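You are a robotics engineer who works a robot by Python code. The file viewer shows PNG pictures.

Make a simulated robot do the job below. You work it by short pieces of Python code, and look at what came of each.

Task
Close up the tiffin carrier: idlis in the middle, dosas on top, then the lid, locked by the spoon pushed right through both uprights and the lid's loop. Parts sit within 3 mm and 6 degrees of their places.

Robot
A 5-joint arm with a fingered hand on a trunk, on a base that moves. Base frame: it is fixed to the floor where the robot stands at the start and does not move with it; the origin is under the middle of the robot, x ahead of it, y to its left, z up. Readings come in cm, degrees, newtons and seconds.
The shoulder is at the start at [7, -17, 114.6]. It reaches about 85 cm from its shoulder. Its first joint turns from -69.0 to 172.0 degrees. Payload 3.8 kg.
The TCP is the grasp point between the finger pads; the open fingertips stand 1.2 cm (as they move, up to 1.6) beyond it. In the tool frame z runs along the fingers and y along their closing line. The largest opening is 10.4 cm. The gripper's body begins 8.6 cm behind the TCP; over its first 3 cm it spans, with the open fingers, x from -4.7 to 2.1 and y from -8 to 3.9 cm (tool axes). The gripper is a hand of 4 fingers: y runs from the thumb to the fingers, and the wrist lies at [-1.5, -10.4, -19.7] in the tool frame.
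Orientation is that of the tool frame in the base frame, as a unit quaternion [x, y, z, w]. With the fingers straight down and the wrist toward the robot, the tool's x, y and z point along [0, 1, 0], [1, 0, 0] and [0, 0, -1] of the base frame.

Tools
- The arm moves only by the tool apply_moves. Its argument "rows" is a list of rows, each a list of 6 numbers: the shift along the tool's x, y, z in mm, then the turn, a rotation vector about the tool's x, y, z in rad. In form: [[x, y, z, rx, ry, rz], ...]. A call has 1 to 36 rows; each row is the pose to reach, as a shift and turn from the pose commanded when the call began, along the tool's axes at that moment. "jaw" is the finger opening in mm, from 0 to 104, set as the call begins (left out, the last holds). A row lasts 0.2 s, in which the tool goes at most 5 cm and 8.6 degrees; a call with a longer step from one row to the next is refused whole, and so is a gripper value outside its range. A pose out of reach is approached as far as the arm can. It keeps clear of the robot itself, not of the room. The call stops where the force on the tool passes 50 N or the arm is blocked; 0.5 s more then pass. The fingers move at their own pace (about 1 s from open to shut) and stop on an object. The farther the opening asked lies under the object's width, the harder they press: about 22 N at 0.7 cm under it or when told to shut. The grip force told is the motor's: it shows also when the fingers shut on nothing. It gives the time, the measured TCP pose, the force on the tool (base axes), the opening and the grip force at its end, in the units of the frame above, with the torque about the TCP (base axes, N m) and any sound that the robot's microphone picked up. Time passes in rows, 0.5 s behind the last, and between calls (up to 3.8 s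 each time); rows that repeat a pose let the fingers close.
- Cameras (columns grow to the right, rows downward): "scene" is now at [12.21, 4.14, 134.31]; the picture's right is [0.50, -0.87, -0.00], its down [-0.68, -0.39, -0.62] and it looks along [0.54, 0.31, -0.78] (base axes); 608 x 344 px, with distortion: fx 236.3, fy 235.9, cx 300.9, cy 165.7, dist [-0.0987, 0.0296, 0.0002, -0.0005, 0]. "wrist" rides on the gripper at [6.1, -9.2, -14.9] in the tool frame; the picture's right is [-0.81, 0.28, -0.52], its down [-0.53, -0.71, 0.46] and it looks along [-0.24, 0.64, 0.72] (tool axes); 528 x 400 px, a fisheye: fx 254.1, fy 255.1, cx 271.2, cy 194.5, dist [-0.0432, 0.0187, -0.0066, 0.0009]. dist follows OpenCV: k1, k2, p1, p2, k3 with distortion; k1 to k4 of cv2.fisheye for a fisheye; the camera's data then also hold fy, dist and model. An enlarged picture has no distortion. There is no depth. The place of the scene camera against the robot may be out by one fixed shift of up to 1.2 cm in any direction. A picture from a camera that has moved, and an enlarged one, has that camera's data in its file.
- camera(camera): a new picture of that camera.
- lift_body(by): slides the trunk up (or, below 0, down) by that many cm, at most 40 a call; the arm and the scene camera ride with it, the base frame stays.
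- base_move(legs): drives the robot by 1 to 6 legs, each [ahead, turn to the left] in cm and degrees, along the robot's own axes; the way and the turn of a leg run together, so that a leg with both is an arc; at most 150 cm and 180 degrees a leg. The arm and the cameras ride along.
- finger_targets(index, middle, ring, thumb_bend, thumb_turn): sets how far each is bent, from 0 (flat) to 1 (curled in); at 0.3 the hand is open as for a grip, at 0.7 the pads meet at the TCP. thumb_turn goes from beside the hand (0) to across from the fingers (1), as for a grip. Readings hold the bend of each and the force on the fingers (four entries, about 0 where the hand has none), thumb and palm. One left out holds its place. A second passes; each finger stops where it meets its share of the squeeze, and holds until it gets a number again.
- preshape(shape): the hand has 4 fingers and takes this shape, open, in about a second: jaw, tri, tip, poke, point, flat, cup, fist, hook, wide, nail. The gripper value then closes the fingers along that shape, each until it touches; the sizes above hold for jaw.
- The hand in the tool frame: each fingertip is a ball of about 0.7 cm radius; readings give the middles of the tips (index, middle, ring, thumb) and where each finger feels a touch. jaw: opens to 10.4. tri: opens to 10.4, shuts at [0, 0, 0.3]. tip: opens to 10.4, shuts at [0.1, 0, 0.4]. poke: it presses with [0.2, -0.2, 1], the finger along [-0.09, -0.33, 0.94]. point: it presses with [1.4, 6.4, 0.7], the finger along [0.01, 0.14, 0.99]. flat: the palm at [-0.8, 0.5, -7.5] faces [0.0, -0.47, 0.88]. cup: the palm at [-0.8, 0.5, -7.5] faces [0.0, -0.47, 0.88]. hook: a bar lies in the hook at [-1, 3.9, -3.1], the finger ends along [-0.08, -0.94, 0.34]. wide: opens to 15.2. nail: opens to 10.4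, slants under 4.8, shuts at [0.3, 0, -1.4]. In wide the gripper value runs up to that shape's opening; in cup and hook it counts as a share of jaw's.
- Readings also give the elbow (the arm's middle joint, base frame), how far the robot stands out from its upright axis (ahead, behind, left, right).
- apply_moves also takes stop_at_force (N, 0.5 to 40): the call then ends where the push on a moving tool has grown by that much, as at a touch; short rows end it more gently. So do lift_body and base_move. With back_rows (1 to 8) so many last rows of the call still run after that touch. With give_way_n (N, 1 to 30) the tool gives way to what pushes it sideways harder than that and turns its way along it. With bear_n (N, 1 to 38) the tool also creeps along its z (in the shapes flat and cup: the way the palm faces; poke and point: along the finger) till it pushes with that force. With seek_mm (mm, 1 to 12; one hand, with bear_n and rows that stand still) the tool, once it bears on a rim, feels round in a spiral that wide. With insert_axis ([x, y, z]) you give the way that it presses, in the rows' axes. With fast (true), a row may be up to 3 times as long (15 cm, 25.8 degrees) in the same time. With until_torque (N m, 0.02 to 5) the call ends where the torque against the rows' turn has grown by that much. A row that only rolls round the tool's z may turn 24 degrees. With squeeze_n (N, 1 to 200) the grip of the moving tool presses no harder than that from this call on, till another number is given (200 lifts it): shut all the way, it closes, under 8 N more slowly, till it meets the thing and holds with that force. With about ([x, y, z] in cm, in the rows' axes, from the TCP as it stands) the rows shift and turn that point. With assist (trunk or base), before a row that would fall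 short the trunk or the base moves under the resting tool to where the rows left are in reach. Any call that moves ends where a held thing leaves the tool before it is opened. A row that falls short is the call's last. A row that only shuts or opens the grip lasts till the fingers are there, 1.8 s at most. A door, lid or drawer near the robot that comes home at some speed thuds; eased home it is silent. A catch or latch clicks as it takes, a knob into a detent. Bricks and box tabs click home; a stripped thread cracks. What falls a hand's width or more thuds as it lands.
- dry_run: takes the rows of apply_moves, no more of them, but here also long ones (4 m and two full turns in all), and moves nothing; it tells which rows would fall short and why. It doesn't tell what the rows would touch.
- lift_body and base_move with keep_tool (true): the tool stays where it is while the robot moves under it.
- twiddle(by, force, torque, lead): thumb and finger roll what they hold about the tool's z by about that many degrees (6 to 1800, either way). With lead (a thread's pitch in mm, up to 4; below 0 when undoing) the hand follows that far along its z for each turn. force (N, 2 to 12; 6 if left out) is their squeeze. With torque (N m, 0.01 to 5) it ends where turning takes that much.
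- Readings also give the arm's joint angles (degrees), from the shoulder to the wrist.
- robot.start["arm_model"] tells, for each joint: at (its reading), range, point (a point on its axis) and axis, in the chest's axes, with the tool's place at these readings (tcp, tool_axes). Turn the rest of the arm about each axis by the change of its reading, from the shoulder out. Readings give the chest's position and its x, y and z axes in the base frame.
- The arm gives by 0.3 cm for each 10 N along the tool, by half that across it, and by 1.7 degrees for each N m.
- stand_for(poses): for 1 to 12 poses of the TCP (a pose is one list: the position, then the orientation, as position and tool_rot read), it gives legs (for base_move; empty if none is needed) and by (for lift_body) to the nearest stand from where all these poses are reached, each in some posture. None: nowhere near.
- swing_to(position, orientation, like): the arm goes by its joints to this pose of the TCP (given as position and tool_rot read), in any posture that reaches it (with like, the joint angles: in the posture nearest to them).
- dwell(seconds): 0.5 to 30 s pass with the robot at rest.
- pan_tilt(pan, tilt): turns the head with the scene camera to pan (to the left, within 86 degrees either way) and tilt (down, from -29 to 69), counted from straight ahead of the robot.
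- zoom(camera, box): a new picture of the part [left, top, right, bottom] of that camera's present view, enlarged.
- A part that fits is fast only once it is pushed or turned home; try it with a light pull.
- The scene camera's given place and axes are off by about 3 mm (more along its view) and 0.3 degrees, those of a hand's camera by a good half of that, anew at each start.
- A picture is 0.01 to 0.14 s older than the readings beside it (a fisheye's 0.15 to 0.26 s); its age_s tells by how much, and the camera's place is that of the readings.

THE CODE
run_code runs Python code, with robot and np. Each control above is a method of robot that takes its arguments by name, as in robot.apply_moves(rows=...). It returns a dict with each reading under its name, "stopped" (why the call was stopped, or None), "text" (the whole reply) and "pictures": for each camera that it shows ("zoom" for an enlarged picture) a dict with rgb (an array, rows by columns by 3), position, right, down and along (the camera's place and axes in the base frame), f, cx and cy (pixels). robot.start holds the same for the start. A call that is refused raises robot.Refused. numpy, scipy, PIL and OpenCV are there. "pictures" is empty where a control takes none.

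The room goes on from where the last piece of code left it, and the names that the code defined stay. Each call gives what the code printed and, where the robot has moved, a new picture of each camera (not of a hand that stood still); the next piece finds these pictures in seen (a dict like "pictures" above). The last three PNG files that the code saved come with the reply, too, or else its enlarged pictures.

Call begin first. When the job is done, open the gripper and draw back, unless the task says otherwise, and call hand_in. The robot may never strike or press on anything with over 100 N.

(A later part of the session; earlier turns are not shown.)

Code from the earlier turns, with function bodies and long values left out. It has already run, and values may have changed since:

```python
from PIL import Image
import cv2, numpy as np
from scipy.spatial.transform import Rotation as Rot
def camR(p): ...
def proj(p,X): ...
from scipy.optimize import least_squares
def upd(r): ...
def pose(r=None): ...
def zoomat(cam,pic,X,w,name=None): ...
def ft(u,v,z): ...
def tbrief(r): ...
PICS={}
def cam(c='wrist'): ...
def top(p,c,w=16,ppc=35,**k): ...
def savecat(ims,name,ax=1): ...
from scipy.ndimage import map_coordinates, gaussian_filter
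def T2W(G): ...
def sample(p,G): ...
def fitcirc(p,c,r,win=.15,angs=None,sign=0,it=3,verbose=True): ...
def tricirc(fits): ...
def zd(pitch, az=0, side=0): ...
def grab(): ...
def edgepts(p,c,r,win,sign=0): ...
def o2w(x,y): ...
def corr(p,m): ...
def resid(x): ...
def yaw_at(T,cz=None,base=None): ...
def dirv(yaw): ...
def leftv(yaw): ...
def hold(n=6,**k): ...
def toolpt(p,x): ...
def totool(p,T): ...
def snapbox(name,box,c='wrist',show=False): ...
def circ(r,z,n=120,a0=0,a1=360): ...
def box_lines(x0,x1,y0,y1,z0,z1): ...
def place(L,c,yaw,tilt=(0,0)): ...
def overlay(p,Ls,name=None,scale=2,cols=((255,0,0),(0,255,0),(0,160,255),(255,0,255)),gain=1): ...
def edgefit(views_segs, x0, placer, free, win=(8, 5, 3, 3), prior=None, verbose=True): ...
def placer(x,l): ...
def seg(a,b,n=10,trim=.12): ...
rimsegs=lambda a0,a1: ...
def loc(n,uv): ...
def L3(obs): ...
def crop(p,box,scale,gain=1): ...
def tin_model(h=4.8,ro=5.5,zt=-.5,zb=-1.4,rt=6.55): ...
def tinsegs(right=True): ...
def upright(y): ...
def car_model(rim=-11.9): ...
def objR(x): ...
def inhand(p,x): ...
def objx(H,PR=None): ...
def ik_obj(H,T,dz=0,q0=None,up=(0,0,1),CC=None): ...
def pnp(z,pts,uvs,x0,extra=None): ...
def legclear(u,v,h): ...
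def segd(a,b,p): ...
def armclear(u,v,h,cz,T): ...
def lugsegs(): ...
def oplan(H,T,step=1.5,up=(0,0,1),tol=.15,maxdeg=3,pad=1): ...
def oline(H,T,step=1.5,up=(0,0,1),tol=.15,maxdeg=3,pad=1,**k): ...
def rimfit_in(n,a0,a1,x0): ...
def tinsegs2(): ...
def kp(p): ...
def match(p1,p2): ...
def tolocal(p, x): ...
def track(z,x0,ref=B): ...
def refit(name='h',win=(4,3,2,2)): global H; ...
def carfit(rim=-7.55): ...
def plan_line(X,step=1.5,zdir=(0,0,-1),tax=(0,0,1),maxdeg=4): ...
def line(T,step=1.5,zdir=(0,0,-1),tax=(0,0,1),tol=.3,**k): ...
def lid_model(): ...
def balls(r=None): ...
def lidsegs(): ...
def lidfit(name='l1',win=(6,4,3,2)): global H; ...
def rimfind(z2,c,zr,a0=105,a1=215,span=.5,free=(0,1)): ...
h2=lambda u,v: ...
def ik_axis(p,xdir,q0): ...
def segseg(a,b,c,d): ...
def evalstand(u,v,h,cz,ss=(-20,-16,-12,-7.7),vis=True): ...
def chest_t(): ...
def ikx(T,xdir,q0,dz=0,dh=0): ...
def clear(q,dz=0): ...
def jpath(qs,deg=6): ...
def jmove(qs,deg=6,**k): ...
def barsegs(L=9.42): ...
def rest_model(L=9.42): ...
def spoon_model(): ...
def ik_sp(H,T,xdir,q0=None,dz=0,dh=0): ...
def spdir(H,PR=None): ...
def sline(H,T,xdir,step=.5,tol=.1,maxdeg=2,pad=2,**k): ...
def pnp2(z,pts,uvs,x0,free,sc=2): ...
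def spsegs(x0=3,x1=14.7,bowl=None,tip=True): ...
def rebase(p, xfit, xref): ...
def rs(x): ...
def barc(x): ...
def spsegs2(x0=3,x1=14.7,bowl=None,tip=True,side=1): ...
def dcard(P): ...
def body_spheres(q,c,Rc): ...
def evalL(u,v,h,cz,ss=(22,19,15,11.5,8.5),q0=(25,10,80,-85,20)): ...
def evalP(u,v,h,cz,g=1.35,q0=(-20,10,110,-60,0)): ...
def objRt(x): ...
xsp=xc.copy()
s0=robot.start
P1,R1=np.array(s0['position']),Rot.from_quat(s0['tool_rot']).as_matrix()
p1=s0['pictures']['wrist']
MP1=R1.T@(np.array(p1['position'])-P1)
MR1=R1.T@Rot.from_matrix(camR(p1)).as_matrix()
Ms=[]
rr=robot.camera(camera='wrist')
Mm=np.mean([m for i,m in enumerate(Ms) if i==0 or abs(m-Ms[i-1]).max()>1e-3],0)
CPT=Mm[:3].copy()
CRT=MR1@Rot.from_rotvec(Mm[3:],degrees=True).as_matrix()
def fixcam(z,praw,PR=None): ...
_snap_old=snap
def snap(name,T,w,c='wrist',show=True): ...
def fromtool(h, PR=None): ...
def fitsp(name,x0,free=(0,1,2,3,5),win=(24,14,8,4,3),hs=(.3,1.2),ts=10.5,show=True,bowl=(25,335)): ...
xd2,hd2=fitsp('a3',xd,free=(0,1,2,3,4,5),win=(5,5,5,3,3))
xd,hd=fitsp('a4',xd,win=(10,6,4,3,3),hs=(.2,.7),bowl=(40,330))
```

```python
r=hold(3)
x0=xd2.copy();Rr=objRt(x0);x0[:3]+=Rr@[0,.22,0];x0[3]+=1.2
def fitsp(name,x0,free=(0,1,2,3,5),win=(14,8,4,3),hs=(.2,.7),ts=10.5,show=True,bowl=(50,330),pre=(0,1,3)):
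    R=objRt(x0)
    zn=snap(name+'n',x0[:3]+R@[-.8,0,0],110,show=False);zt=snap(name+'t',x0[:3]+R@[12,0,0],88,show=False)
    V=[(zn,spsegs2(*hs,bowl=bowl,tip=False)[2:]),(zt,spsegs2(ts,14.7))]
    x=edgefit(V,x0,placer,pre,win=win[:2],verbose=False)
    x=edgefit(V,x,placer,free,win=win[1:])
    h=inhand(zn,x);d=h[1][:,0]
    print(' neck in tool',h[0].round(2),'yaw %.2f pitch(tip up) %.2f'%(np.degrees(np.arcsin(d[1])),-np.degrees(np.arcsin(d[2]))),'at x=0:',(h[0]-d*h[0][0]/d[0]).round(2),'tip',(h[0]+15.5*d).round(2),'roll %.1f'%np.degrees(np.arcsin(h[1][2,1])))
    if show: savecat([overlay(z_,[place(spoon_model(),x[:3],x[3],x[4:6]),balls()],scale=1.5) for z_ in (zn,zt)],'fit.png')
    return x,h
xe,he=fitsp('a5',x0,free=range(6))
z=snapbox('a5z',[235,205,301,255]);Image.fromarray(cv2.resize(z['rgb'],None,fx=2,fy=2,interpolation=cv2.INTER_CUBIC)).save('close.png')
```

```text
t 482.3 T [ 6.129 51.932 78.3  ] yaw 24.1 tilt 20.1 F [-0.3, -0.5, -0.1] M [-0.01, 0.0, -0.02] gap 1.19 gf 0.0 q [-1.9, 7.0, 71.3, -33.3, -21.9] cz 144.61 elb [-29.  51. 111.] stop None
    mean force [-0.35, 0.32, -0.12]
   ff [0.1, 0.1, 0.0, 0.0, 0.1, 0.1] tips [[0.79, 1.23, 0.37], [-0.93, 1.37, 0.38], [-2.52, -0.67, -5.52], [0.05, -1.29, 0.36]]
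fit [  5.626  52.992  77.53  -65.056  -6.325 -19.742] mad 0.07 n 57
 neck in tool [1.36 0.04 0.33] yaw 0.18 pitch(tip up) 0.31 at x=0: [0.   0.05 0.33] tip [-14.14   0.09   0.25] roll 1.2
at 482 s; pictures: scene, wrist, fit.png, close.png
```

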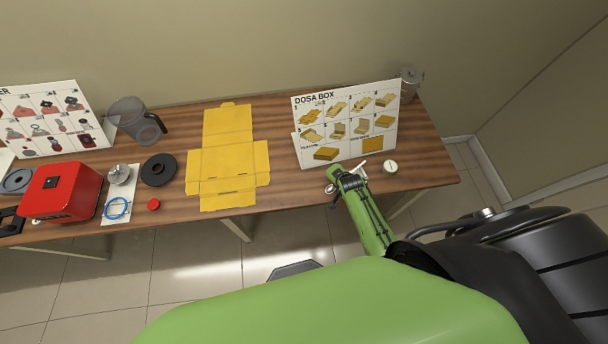

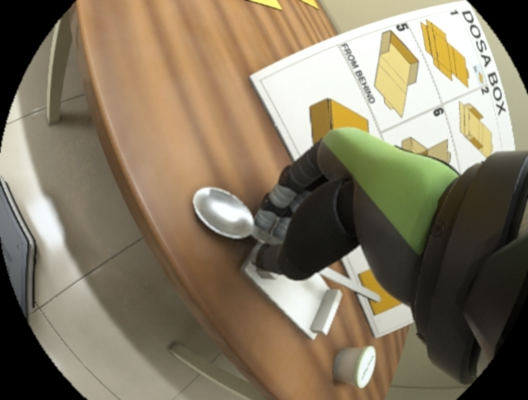

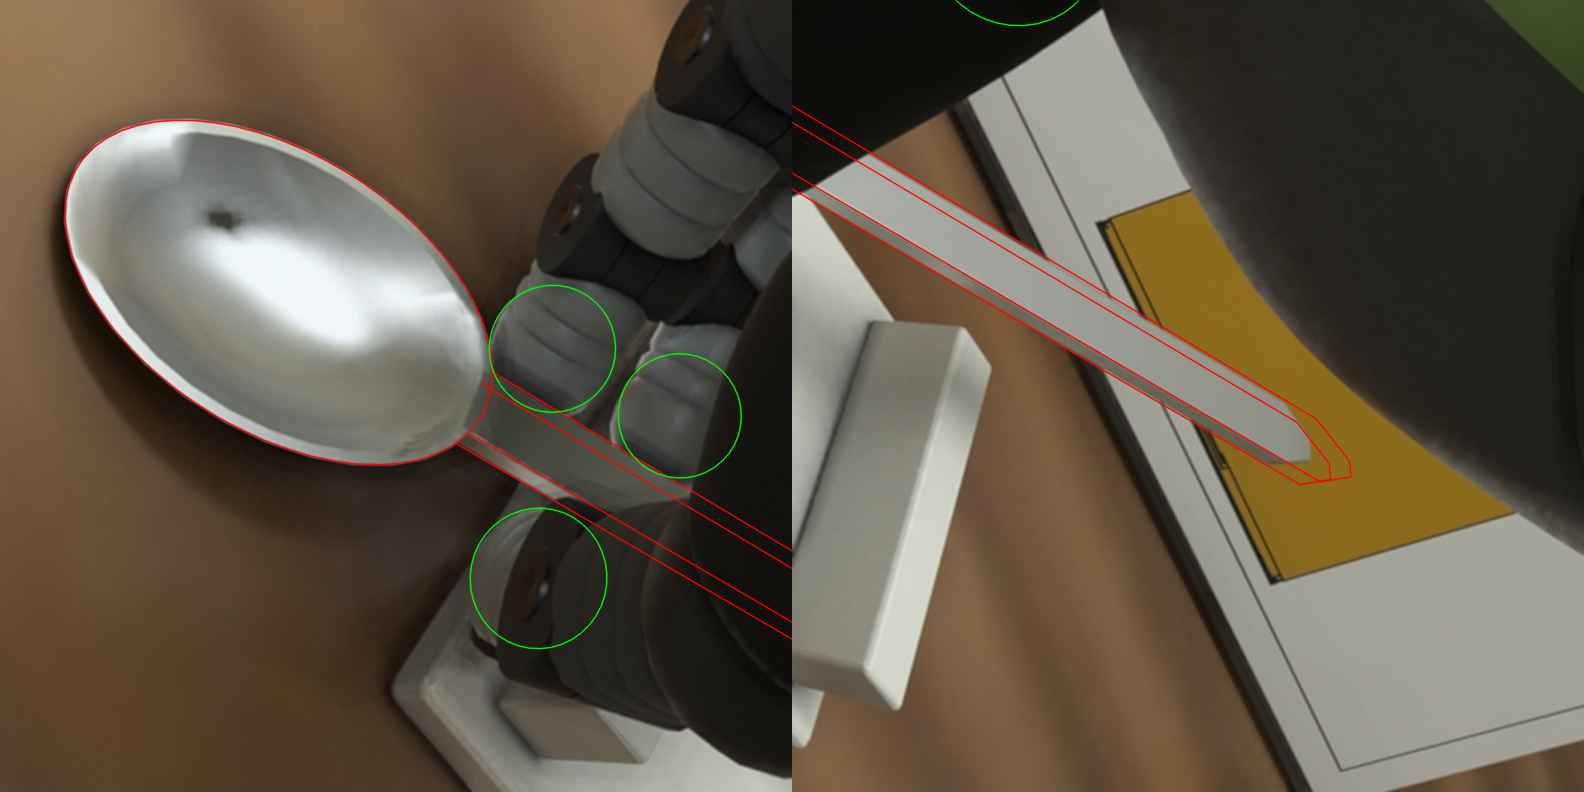

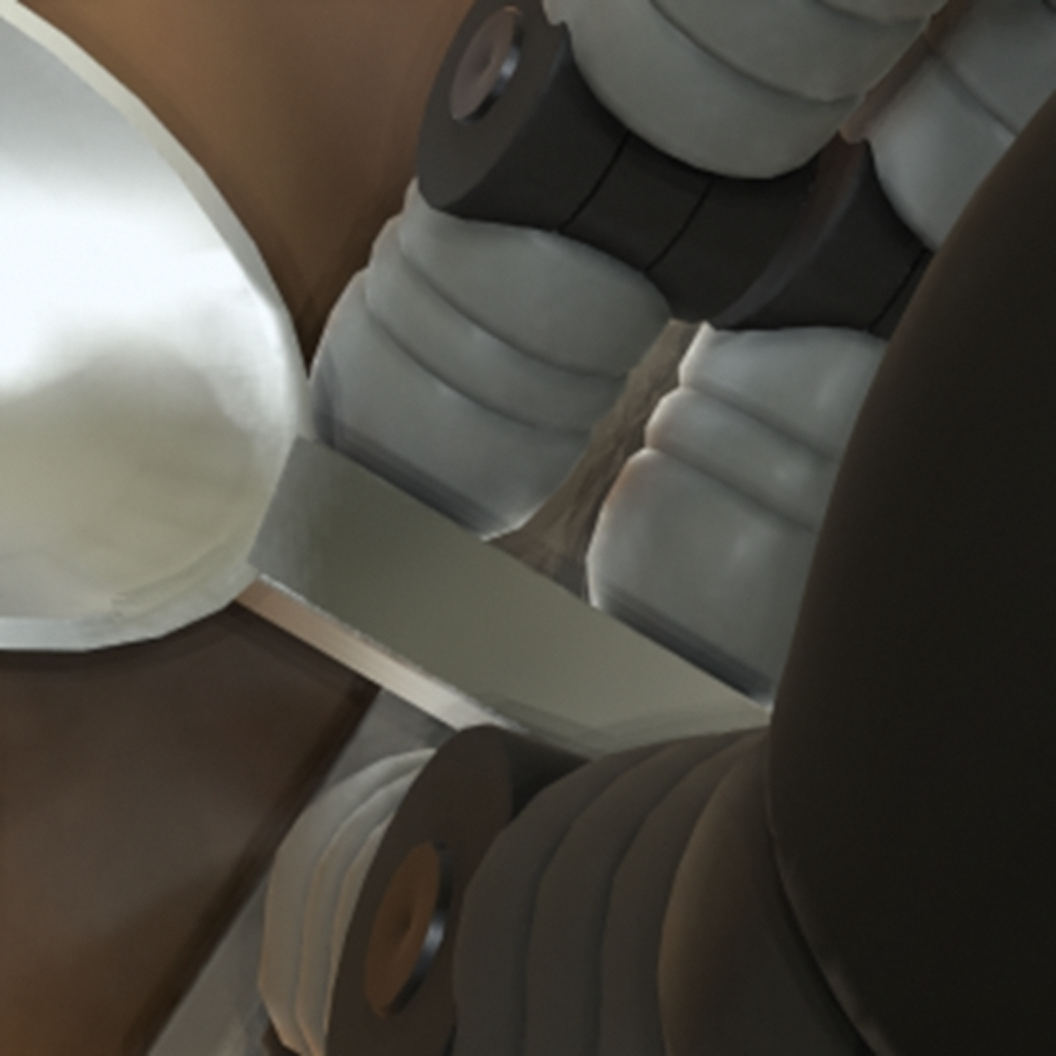

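```python
zn,zt=PICS['a5n'],PICS['a5t']
tipuv=np.array([(1309-792)/1.5,451/1.5])
V=[(zn,spsegs2(bowl=(50,330),tip=False)[2:]),(zt,spsegs2(10.5,14.5))]
x=xd2.copy();x[:2]+=(objRt(x)@[0,.25,0])[:2];x[3]+=1.6
def show_h(x,p):
    h=inhand(p,x);d=h[1][:,0]
    print(' neck in tool',h[0].round(2),'yaw %.2f pitch(tip up) %.2f'%(np.degrees(np.arcsin(d[1])),-np.degrees(np.arcsin(d[2]))),'at x=0:',(h[0]-d*h[0][0]/d[0]).round(2),'tip',(h[0]+15.5*d).round(2),'roll %.1f'%np.degrees(np.arcsin(h[1][2,1])));return h
x=edgefit(V,x,placer,[0,1,3],win=(12,8,4,3));show_h(x,zn);print(proj(zt,T2W(placer(x,np.array([[15.5,0,.15]])))),tipuv)
x2=edgefit(V,x,placer,range(6),win=(6,4,3));show_h(x2,zn);print(proj(zt,T2W(placer(x2,np.array([[15.5,0,.15]])))),tipuv)
savecat([overlay(z_,[place(spoon_model(),x[:3],x[3],x[4:6]),place(spoon_model(),x2[:3],x2[3],x2[4:6])],scale=1.5) for z_ in (zn,zt)],'fit.png')
print('before',proj(PICS['a3t'],T2W(placer(xd2,np.array([[15.5,0,.15]])))))
```

```text
fit [  5.708  52.995  77.436 -63.911  -5.932 -18.976] mad 0.49 n 61
 neck in tool [1.36 0.12 0.43] yaw 1.22 pitch(tip up) -0.35 at x=0: [0.   0.15 0.43] tip [-14.13   0.46   0.52] roll 0.4
[358.431 294.686] [344.667 300.667]
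fit [  5.65   53.008  77.527 -63.904  -6.959 -18.692] mad 0.32 n 62
 neck in tool [1.37 0.07 0.33] yaw 1.41 pitch(tip up) -0.63 at x=0: [0.   0.1  0.35] tip [-14.13   0.45   0.5 ] roll 1.4
[358.996 294.611] [344.667 300.667]
before [359.453 306.08 ]
at 482 s; pictures: fit.png
```

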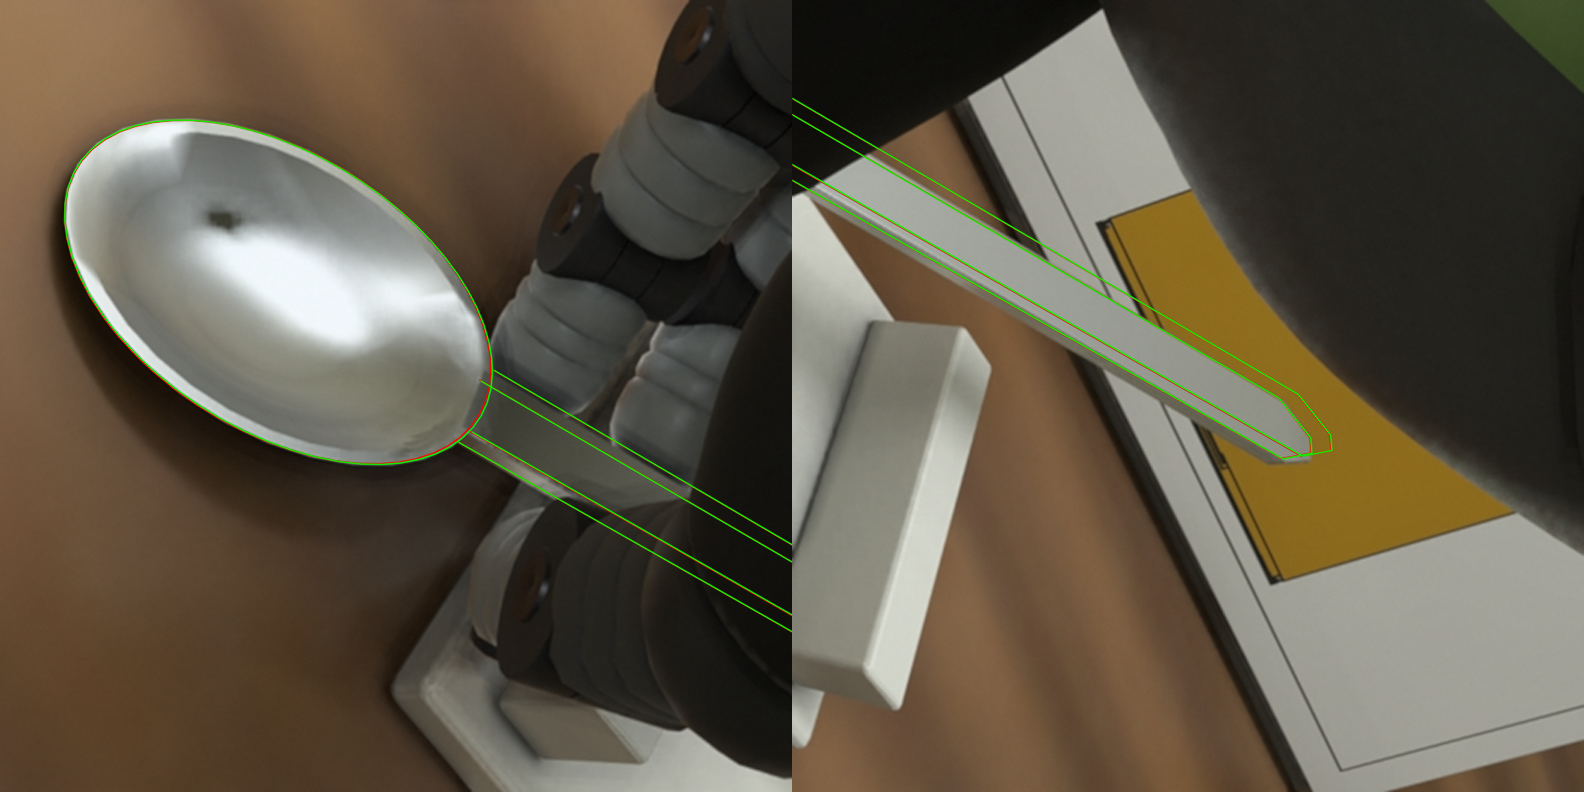

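```python
def tipsegs(ts=10.5):
    return [seg((ts,.4,.15),(14.8,.4,.15),16,.02),seg((ts,-.4,-.15),(14.8,-.4,-.15),16,.02),
            seg((14.9,.4,.15),(15.5,.1,.15),8,.15),seg((14.9,-.4,-.15),(15.5,-.1,-.15),5,.2),seg((15.5,.1,.15),(15.5,-.1,.15),4,.2)]
def gradimg(p,s=1.0):
    g=gaussian_filter(p['rgb'].astype(float),(s,s,0));return np.gradient(g,axis=1),np.gradient(g,axis=0)
def bestshift(p,x,segs,rng=30,s=1.2):
    gx,gy=gradimg(p,s);UV=[];N=[]
    for l in segs:
        uv=proj(p,T2W(placer(x,l)));t=np.gradient(uv,axis=0);t/=np.linalg.norm(t,axis=1)[:,None];UV.append(uv);N.append(np.c_[-t[:,1],t[:,0]])
    UV=np.vstack(UV);N=np.vstack(N);d=np.arange(-rng,rng+1);H,W=gx.shape[:2]
    S=np.zeros((len(d),len(d)))
    for (u,v),n in zip(UV,N):
        uu=np.clip(np.round(u+d).astype(int),0,W-1);vv=np.clip(np.round(v+d).astype(int),0,H-1)
        S+=np.sqrt(np.linalg.norm(gx[np.ix_(vv,uu)]*n[0]+gy[np.ix_(vv,uu)]*n[1],axis=2))
    i,j=np.unravel_index(S.argmax(),S.shape);return np.array([d[j],d[i]],float),S.max()/len(UV)
def bowlsegs(a=(50,330)):
    aa=np.radians(np.linspace(*a,40));return [np.c_[-2.35+2.4*np.cos(aa),1.65*np.sin(aa),np.full(40,.15)]]
def track(zn,zt,x0,ts=10.5,rng=35,free=range(6),show=True):
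    sb,_=bestshift(zn,x0,bowlsegs(),rng);st,_=bestshift(zt,x0,tipsegs(ts),rng)
    B=bowlsegs()[0][::4];Tp=np.array([[15.5,0,.15],[14,0,.15]])
    ub=proj(zn,T2W(placer(x0,B)))+sb;ut=proj(zt,T2W(placer(x0,Tp)))+st
    def res(x): return np.r_[(proj(zn,T2W(placer(x,B)))-ub).ravel()*.3,(proj(zt,T2W(placer(x,Tp)))-ut).ravel(),(x-x0)/np.array([.3,.3,.3,3,1,3])]
    x=least_squares(res,x0).x
    x=edgefit([(zn,bowlsegs())],x,placer,[0,1,2,4],win=(6,4),prior=[.3,.3,.3,1,3,1],verbose=False)
    ub=proj(zn,T2W(placer(x,B)));x0=x.copy();x=least_squares(res,x0).x
    x=edgefit([(zn,bowlsegs()),(zt,tipsegs(ts))],x,placer,free,win=(4,3,3));print(' shifts',sb,st)
    h=show_h(x,zn)
    if show: savecat([overlay(z_,[place(spoon_model(),x[:3],x[3],x[4:6]),balls()],scale=1.5) for z_ in (zn,zt)],'fit.png')
    return x,h
def fitsp(name,x0,**k):
    R=objRt(x0)
    zn=snap(name+'n',x0[:3]+R@[-.8,0,0],110,show=False);zt=snap(name+'t',x0[:3]+R@[12.5,0,0],88,show=False)
    return track(zn,zt,x0,**k)
track(PICS['a3n'],PICS['a3t'],xd2,show=False)
xe,he=track(PICS['a5n'],PICS['a5t'],x)
```

```text
fit [  5.477  52.775  77.436 -65.165  -6.282 -18.612] mad 0.25 n 88
 shifts [0. 0.] [-4. -2.]
 neck in tool [ 1.27 -0.14  0.48] yaw 0.11 pitch(tip up) -0.82 at x=0: [ 0.   -0.14  0.5 ] tip [-14.23  -0.11   0.71] roll 1.2
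fit [  5.687  52.983  77.432 -64.022  -6.353 -17.939] mad 0.23 n 88
 shifts [0. 0.] [-14.   1.]
 neck in tool [1.36 0.1  0.43] yaw 1.23 pitch(tip up) -1.39 at x=0: [0.   0.13 0.47] tip [-14.13   0.43   0.81] roll 0.9
at 482 s; pictures: fit.png
```

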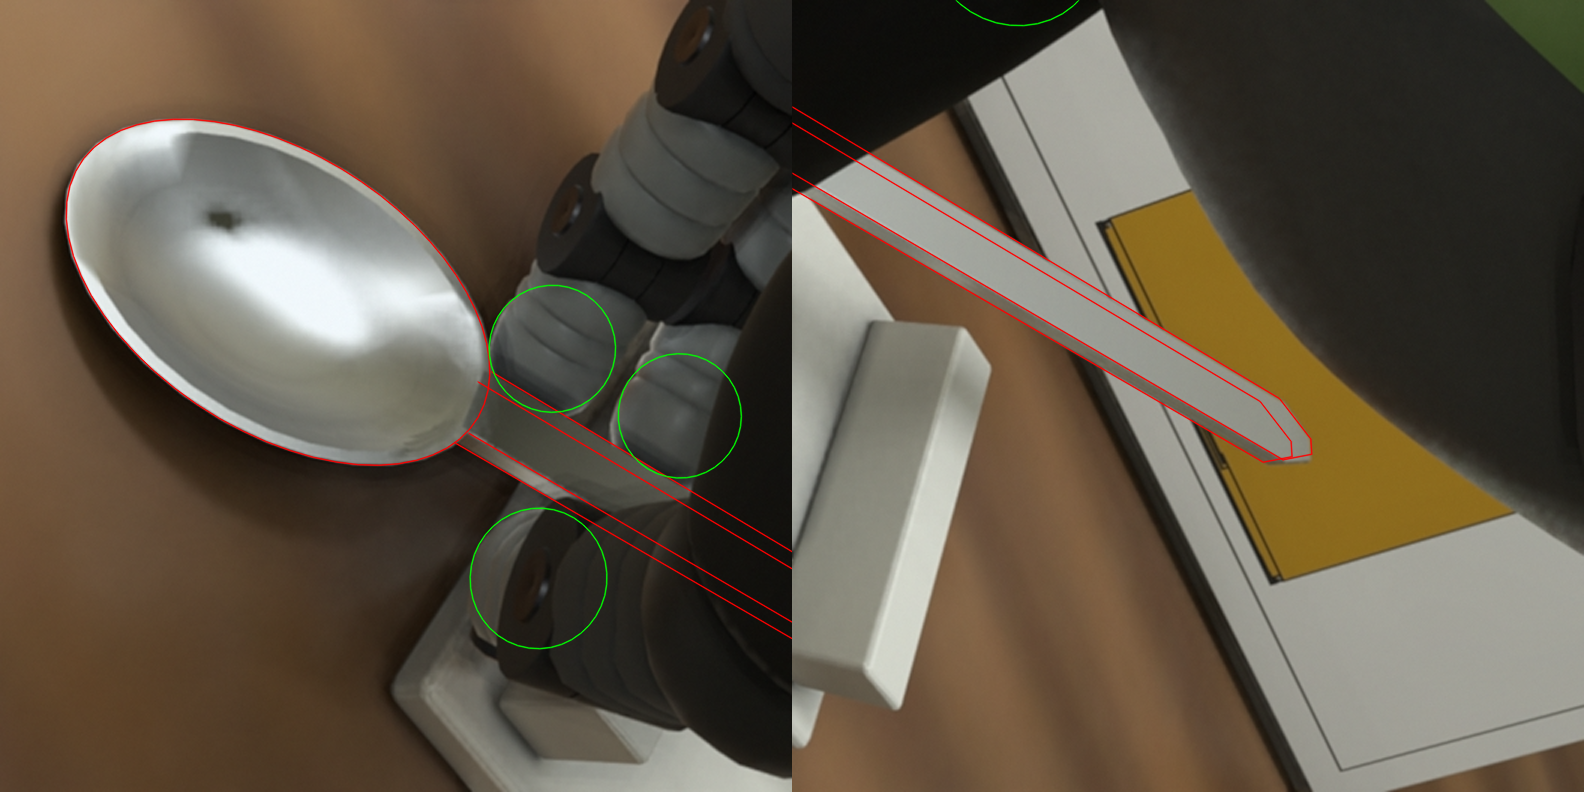

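```python
r=hold(6,jaw=5,squeeze_n=3)
xf,hf=fitsp('a6',xe)
r=hold(10)
xf,hf=fitsp('a7',xf)
z=snapbox('a7z',[235,205,301,255]);Image.fromarray(cv2.resize(z['rgb'],None,fx=2,fy=2,interpolation=cv2.INTER_CUBIC)).save('close.png')
```

```text
t 484.1 T [ 6.129 51.932 78.3  ] yaw 24.0 tilt 20.1 F [-0.6, 0.2, 0.0] M [-0.02, 0.0, 0.0] gap 0.79 gf 3.2 q [-1.9, 7.0, 71.3, -33.3, -21.9] cz 144.61 elb [-29.  51. 111.] stop None
    mean force [0.12, 0.15, 0.16]
    touch [[0.92, 0.48, 0.38], [-0.93, 0.52, 0.23], None, [-0.06, -0.26, 0.21]]
   ff [0.8, 0.9, 0.1, 0.1, 1.7, 0.1] tips [[0.91, 1.12, 0.36], [-0.78, 1.01, 0.28], [-2.53, -0.6, -6.09], [0.0, -1.03, 0.17]]
fit [  5.726  53.042  77.463 -65.482  -6.335 -17.76 ] mad 0.28 n 89
 shifts [ 4. -8.] [-4. 11.]
 neck in tool [1.39 0.16 0.39] yaw -0.04 pitch(tip up) -1.70 at x=0: [0.   0.15 0.43] tip [-14.11   0.14   0.85] roll 1.3
t 486.2 T [ 6.137 51.938 78.3  ] yaw 24.1 tilt 20.1 F [-0.8, -0.1, 0.4] M [0.02, -0.02, 0.03] gap 0.78 gf 3.2 q [-1.9, 7.0, 71.3, -33.3, -21.9] cz 144.61 elb [-29.  51. 111.] stop None
    mean force [-0.31, 0.0, -0.13]
    touch [[0.81, 0.5, 0.29], [-0.92, 0.55, 0.38], None, [0.0, -0.33, 0.25]]
   ff [1.0, 1.2, 0.0, 0.1, 1.8, 0.0] tips [[0.79, 0.99, 0.37], [-0.92, 1.04, 0.38], [-2.53, -0.6, -6.09], [0.02, -1.02, 0.28]]
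fit [  5.704  53.015  77.469 -65.239  -6.021 -17.554] mad 0.27 n 89
 shifts [-1.  2.] [-1.  0.]
 neck in tool [1.37 0.12 0.39] yaw 0.04 pitch(tip up) -1.89 at x=0: [0.   0.12 0.44] tip [-14.12   0.13   0.9 ] roll 1.0
at 486 s; pictures: scene, wrist, fit.png, close.png
```

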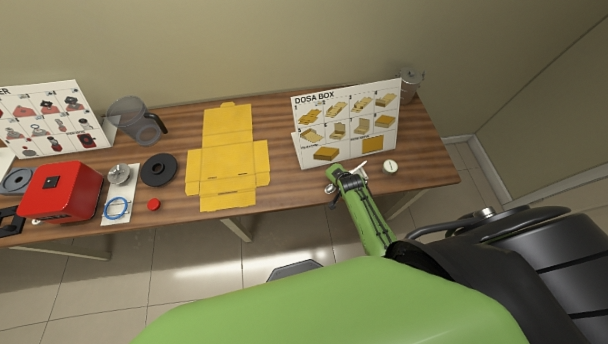

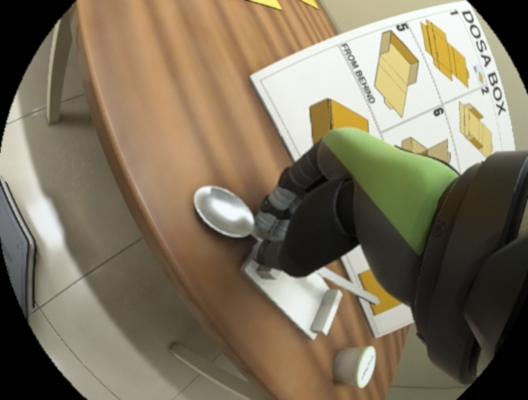

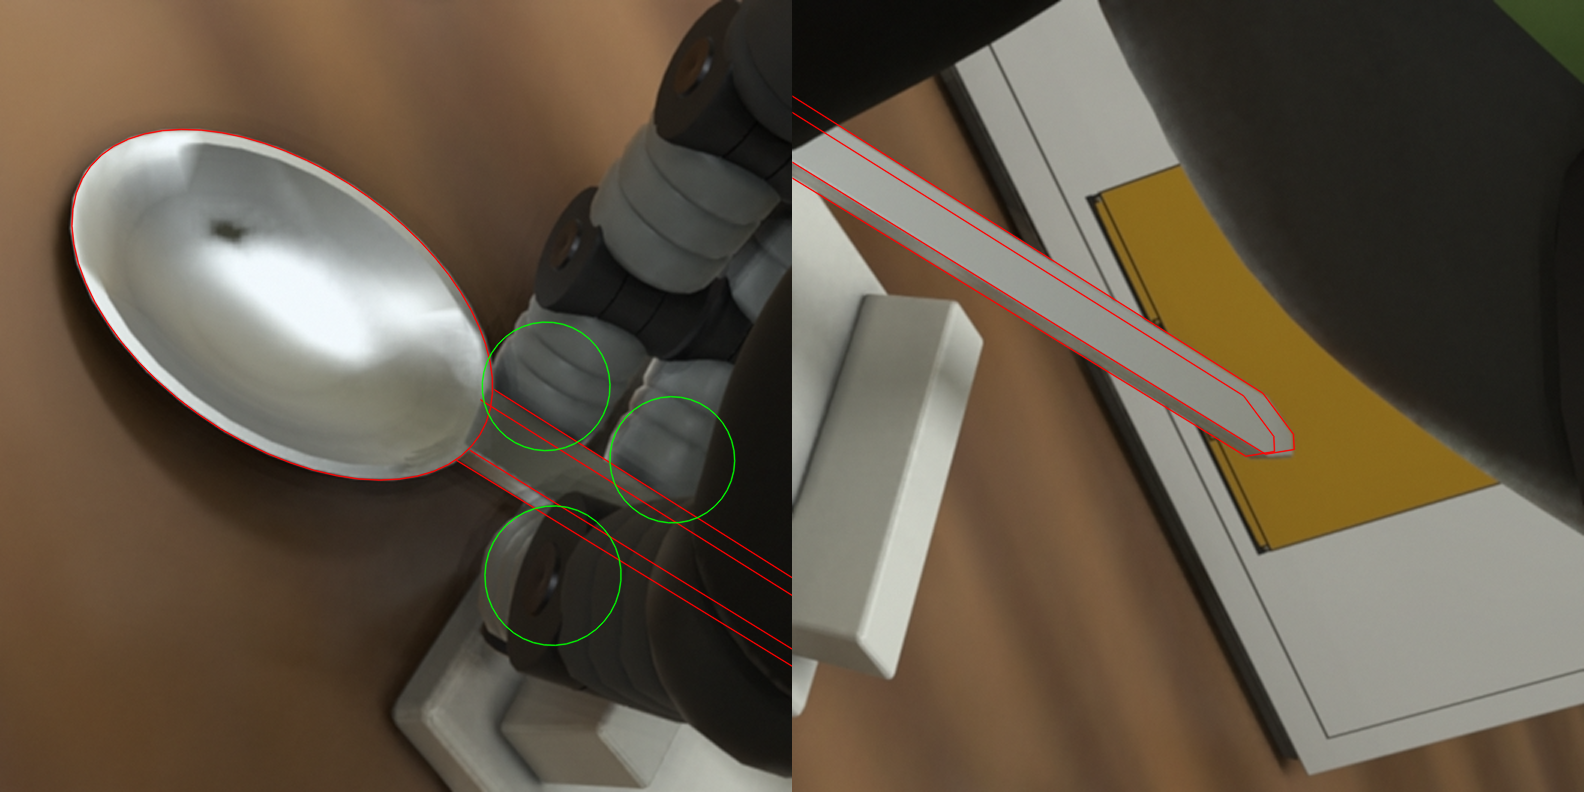

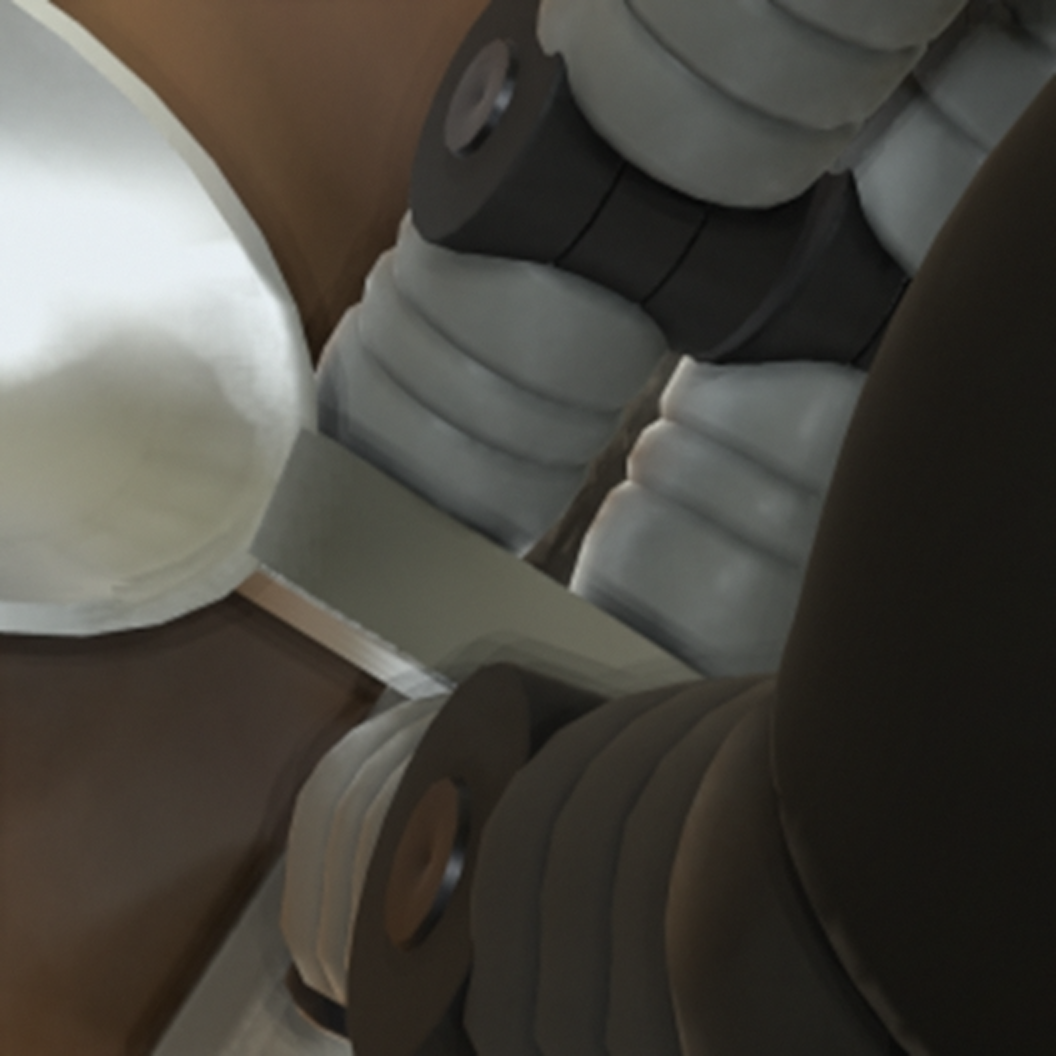

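```python
r=hold(6,squeeze_n=5)
xf,hf=fitsp('a8',xf,show=False)
ok=abs(hf[0][2]-.39)<.12 and r['grip_force']>2
if ok:
    x0=objx(hf);r=sline(hf,x0[:3]+[0,0,.6],spdir(hf),step=.15)
    print(r['finger forces'],r['fingertips'])
    xf,hf=fitsp('a9',objx(hf),show=False)
    r=hold(15)
    xf,hf=fitsp('a10',objx(hf))
```

```text
t 487.9 T [ 6.129 51.932 78.29 ] yaw 24.1 tilt 20.1 F [-0.5, 0.6, 0.4] M [-0.01, 0.02, 0.01] gap 0.66 gf 4.8 q [-1.9, 7.0, 71.3, -33.3, -21.9] cz 144.61 elb [-29.  51. 111.] stop None
    mean force [-0.25, 0.13, -0.14]
    touch [[0.85, 0.41, 0.23], [-1.0, 0.4, 0.27], None, [0.01, -0.38, 0.18]]
   ff [1.6, 1.4, 0.0, 0.1, 2.7, 0.0] tips [[0.78, 1.0, 0.26], [-0.85, 0.97, 0.37], [-2.53, -0.6, -6.09], [0.1, -1.01, 0.26]]
fit [  5.657  52.979  77.46  -65.299  -4.051 -17.38 ] mad 0.26 n 89
 shifts [-2.  3.] [-3.  7.]
 neck in tool [1.36 0.07 0.4 ] yaw -0.31 pitch(tip up) -2.08 at x=0: [0.   0.06 0.45] tip [-14.13  -0.02   0.96] roll -1.0
t 489.2 T [ 5.937 51.837 78.8  ] yaw 24.1 tilt 20.1 F [-0.4, 0.9, -0.1] M [0.01, 0.01, -0.01] gap 0.63 gf 4.9 q [-2.5, 7.2, 73.2, -34.7, -21.8] cz 144.61 elb [-30.  51. 111.] stop None
    mean force [-0.4, -0.04, -0.89]
    touch [[0.82, 0.47, 0.22], [-0.97, 0.57, 0.4], None, [-0.06, -0.32, 0.2]]
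   obj [  5.465  52.884  77.97  -65.299  -4.051 -17.38 ]
[2.0, 2.2, 0.1, 0.0, 4.0, 0.1] [[0.94, 0.93, 0.35], [-0.85, 0.97, 0.37], [-2.49, -0.47, -6.26], [0.11, -0.88, 0.35]]
fit [  5.538  52.956  78.017 -65.908  -3.639 -15.354] mad 0.23 n 87
 shifts [  7. -10.] [-27.  -3.]
 neck in tool [1.37 0.16 0.33] yaw -0.84 pitch(tip up) -4.15 at x=0: [0.   0.14 0.43] tip [-14.08  -0.07   1.46] roll -1.2
t 492.3 T [ 5.936 51.823 78.8  ] yaw 24.1 tilt 20.1 F [0.1, -0.9, 0.1] M [-0.01, 0.02, -0.02] gap 0.63 gf 4.5 q [-2.5, 7.2, 73.2, -34.7, -21.8] cz 144.61 elb [-30.  51. 111.] stop None
    mean force [-0.11, 0.21, -0.42]
    touch [[0.94, 0.45, 0.18], [-0.93, 0.47, 0.41], None, [0.06, -0.23, 0.22]]
   ff [2.1, 2.1, 0.1, 0.1, 4.0, 0.0] tips [[0.94, 0.93, 0.35], [-0.85, 0.97, 0.37], [-2.49, -0.47, -6.26], [0.11, -0.88, 0.35]]
fit [  5.529  52.944  78.023 -65.974  -3.725 -15.385] mad 0.27 n 89
 shifts [0. 0.] [1. 1.]
 neck in tool [1.38 0.15 0.33] yaw -0.90 pitch(tip up) -4.13 at x=0: [0.   0.13 0.43] tip [-14.08  -0.09   1.44] roll -1.1
at 492 s; pictures: scene, wrist, fit.png
```

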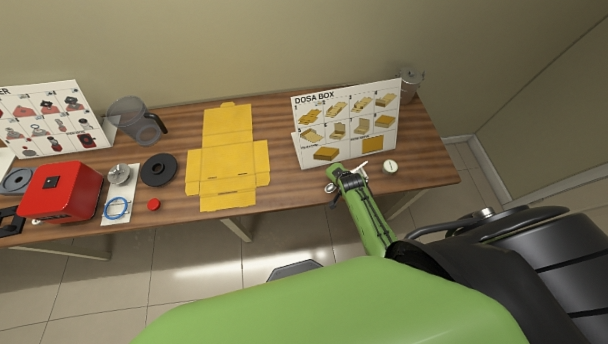

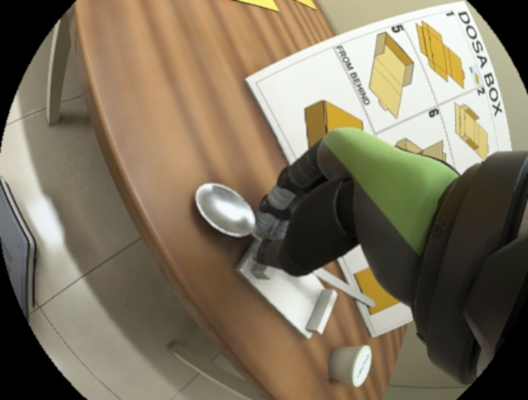

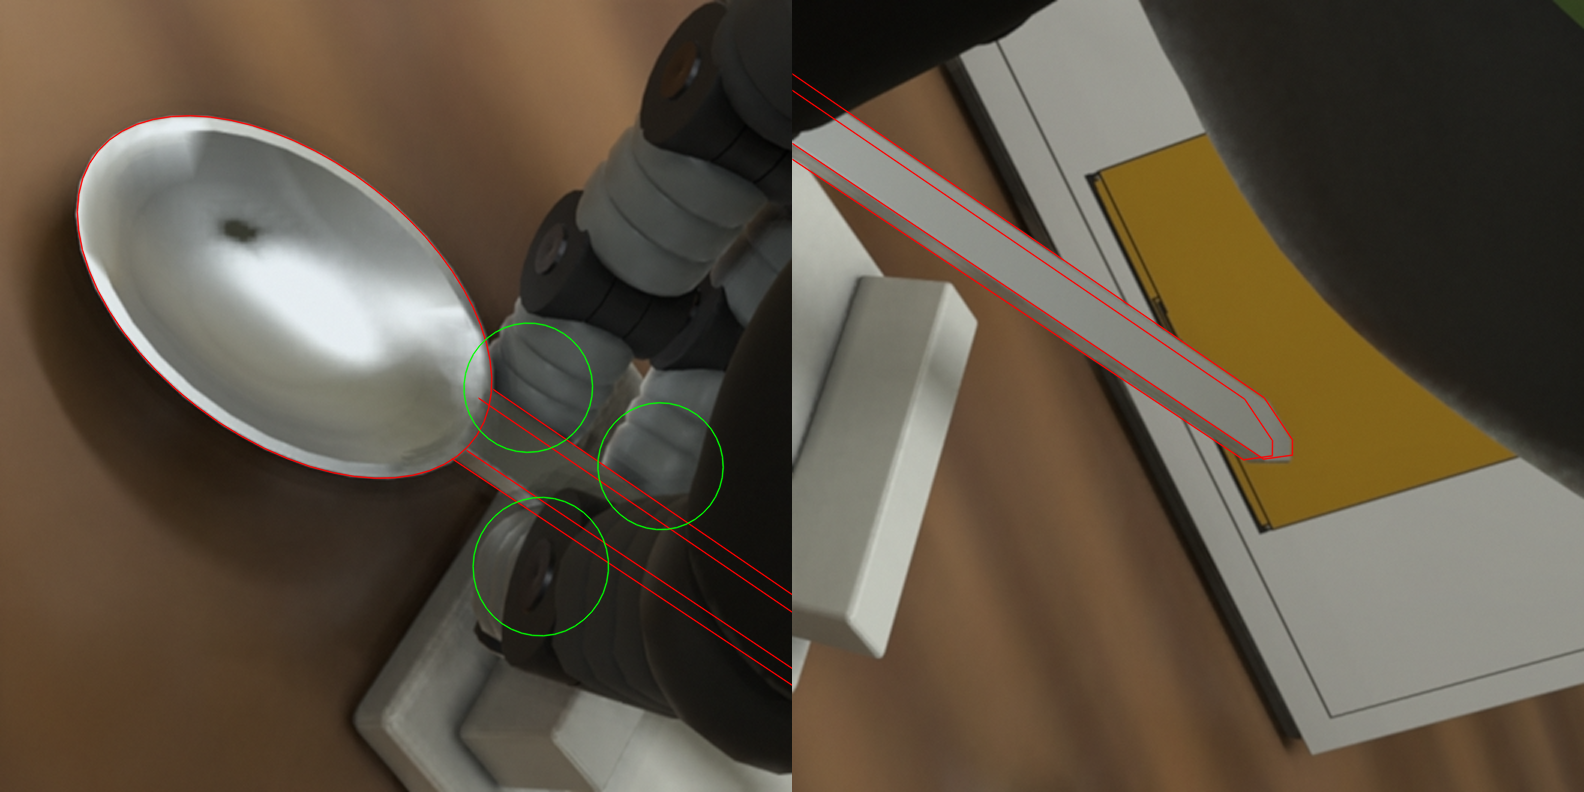

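```python
r=upd(robot.dwell(seconds=15));tbrief(r);print(r['finger forces'],r['fingertips'])
xf,hf=fitsp('a11',objx(hf))
```

```text
t 507.3 T [ 5.936 51.823 78.8  ] yaw 24.1 tilt 20.1 F [0.5, -0.2, -0.4] M [0.01, 0.0, 0.03] gap 0.49 gf 1.2 q [-2.5, 7.2, 73.2, -34.7, -21.8] cz 144.61 elb [-30.  51. 111.] stop None
    mean force [-0.03, -0.08, -0.31]
    touch [[0.81, 0.45, 0.14], [-0.87, 0.37, 0.31], None, [0.01, -0.44, 0.21]]
[1.0, 0.8, 0.1, 0.0, 1.9, 0.1] [[0.91, 0.92, 0.37], [-0.85, 0.97, 0.37], [-2.53, -0.55, -6.36], [0.01, -1.01, 0.3]]
fit [  5.464  52.869  77.965 -65.014  -3.669 -14.818] mad 0.26 n 88
 shifts [-4.  9.] [-8. -6.]
 neck in tool [1.36 0.07 0.4 ] yaw 0.05 pitch(tip up) -4.61 at x=0: [0.   0.07 0.51] tip [-14.09   0.08   1.65] roll -1.4
at 507 s; pictures: scene, wrist, fit.png
```

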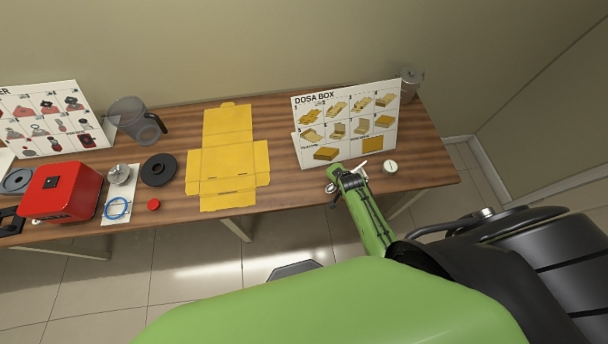

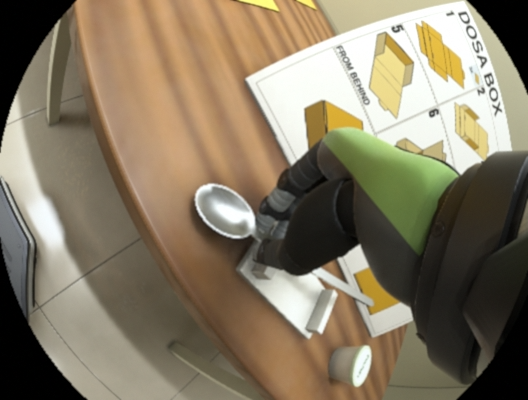

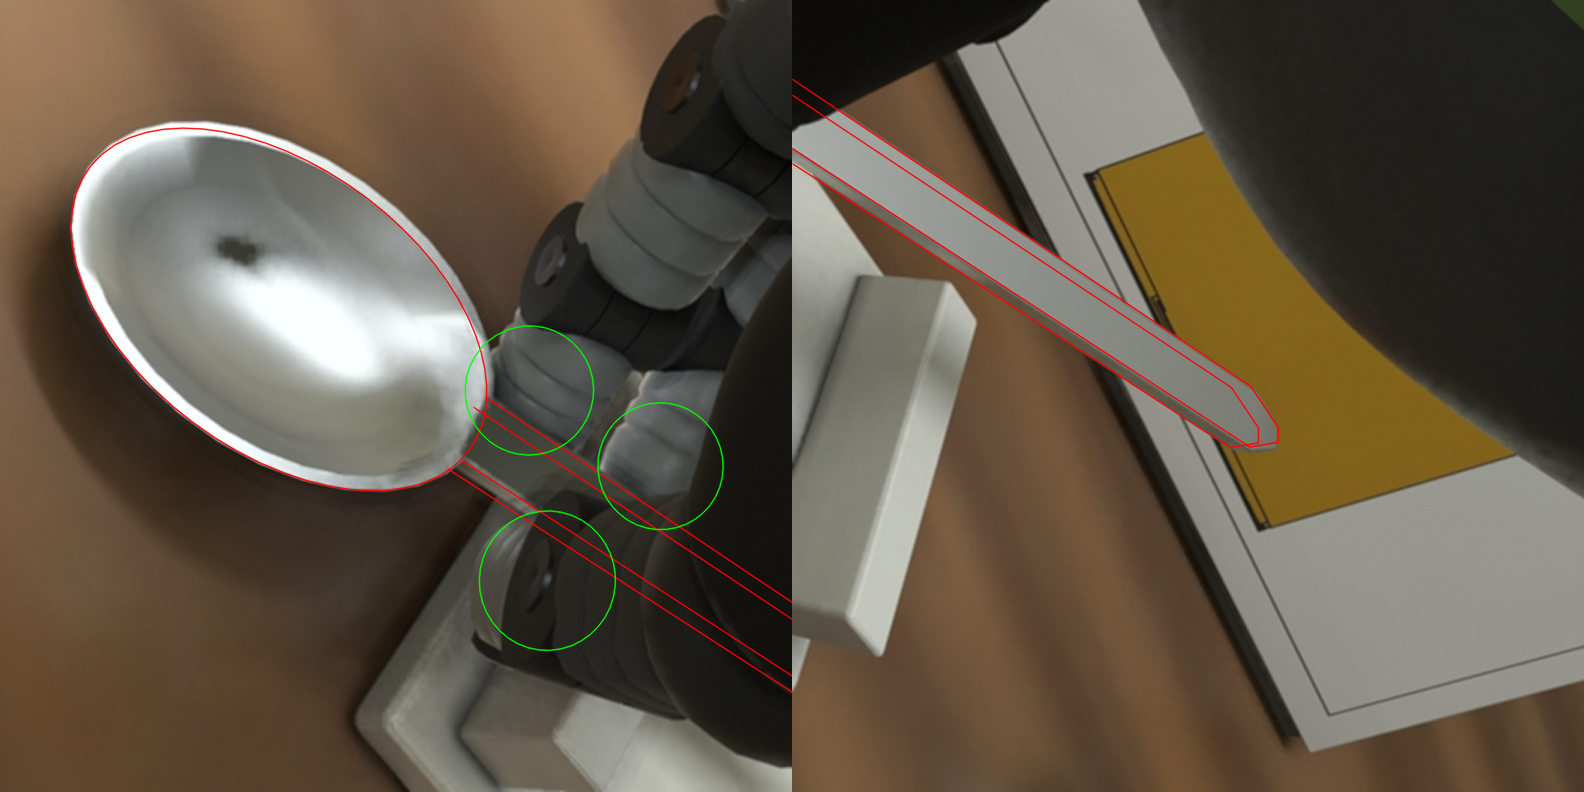

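```python
def outer_bowl(zn,x):
    # radial search for the outermost strong bright->dark step
    g=gaussian_filter(zn['rgb'].astype(float),(.8,.8,0));l=bowlsegs((60,325))[0]
    uv=proj(zn,T2W(placer(x,l)));t=np.gradient(uv,axis=0);t/=np.linalg.norm(t,axis=1)[:,None];n=np.c_[-t[:,1],t[:,0]]
    c=proj(zn,T2W(placer(x,np.array([[-2.35,0,.15]]))));n*=np.sign(((uv-c)*n).sum(1))[:,None]
    ds=np.arange(-12,12.01,.25);S=uv[:,None]+ds[None,:,None]*n[:,None]
    v=np.stack([map_coordinates(g[...,k],[S[...,1],S[...,0]],order=1,mode='nearest') for k in range(3)],-1)
    m=np.linalg.norm(np.gradient(v,axis=1),axis=2);E=[]
    for i in range(len(l)):
        pk=[j for j in range(1,len(ds)-1) if m[i,j]>=m[i,j-1] and m[i,j]>m[i,j+1] and m[i,j]>.45*m[i].max()]
        E.append(S[i,pk[-1] if pk else len(ds)//2])
    return l,np.array(E),n
def edges(p,x,segs,w):
    g=gaussian_filter(p['rgb'].astype(float),(.7,.7,0));out=[]
    for l in segs:
        uv=proj(p,T2W(placer(x,l)));t=np.gradient(uv,axis=0);t/=np.linalg.norm(t,axis=1)[:,None];n=np.c_[-t[:,1],t[:,0]]
        ds=np.arange(-w,w+.01,.25);S=uv[:,None]+ds[None,:,None]*n[:,None]
        v=np.stack([map_coordinates(g[...,c],[S[...,1],S[...,0]],order=1,mode='nearest') for c in range(3)],-1)
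        m=np.linalg.norm(np.gradient(v,axis=1),axis=2)*np.exp(-.5*(ds/w)**2);i=m.argmax(1);ok=(i>0)&(i<len(ds)-1)&(m.max(1)>.4)
        if ok.sum()>1: out.append((p,l[ok],S[np.arange(len(l)),i][ok],n[ok]))
    return out
def track(zn,zt,x0,ts=10.5,rng=35,show=True):
    sb,_=bestshift(zn,x0,bowlsegs(),rng);st,_=bestshift(zt,x0,tipsegs(ts),rng)
    B=bowlsegs()[0][::4];Tp=np.array([[15.5,0,.15],[14,0,.15]])
    ub=proj(zn,T2W(placer(x0,B)))+sb;ut=proj(zt,T2W(placer(x0,Tp)))+st
    rt=lambda x:(proj(zt,T2W(placer(x,Tp)))-ut).ravel()
    x=least_squares(lambda x:np.r_[(proj(zn,T2W(placer(x,B)))-ub).ravel()*.3,rt(x),(x-x0)/np.array([.3,.3,.3,3,1,3])],x0).x
    for it in range(4):
        obs=[(zn,*outer_bowl(zn,x))]+(edges(zt,x,tipsegs(ts),3.5) if it>1 else [])
        def res(x): return np.concatenate([((proj(p,T2W(placer(x,l)))-e)*n).sum(1) for p,l,e,n in obs]+([rt(x)*2] if it<2 else []))
        s=least_squares(res,x,loss='cauchy',f_scale=1.0 if it<2 else .7);x=s.x
    print('fit',x.round(2),'mad %.2f'%np.median(abs(s.fun)),'shifts',sb,st)
    h=show_h(x,zn)
    if show: savecat([overlay(z_,[place(spoon_model(),x[:3],x[3],x[4:6])],scale=1.5) for z_ in (zn,zt)],'fit.png')
    return x,h
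for n in ('a7','a8','a10','a11'):
    pass
xf,hf=track(PICS['a11n'],PICS['a11t'],xf,show=False)
for i in range(2):
    r=upd(robot.dwell(seconds=6));print(r['time'],r['finger_gap'],r['grip_force'],r['finger forces'],r['fingertips'],r['touch'],r['bend'])
    xf,hf=fitsp('a12',objx(hf))
```

```text
fit [  5.47  52.9   78.03 -64.59   0.   -14.53] mad 0.26 shifts [0. 0.] [-1. -1.]
 neck in tool [1.36 0.08 0.33] yaw 0.01 pitch(tip up) -4.89 at x=0: [0.   0.08 0.45] tip [-14.08   0.08   1.65] roll -5.2
Traceback (most recent call last):
  File "code134", line 41, in <module>
    r=upd(robot.dwell(seconds=6));print(r['time'],r['finger_gap'],r['grip_force'],r['finger forces'],r['fingertips'],r['touch'],r['bend'])
                                                                                                                     ~^^^^^^^^^
KeyError: 'touch'
at 513 s; pictures: scene, wrist
```

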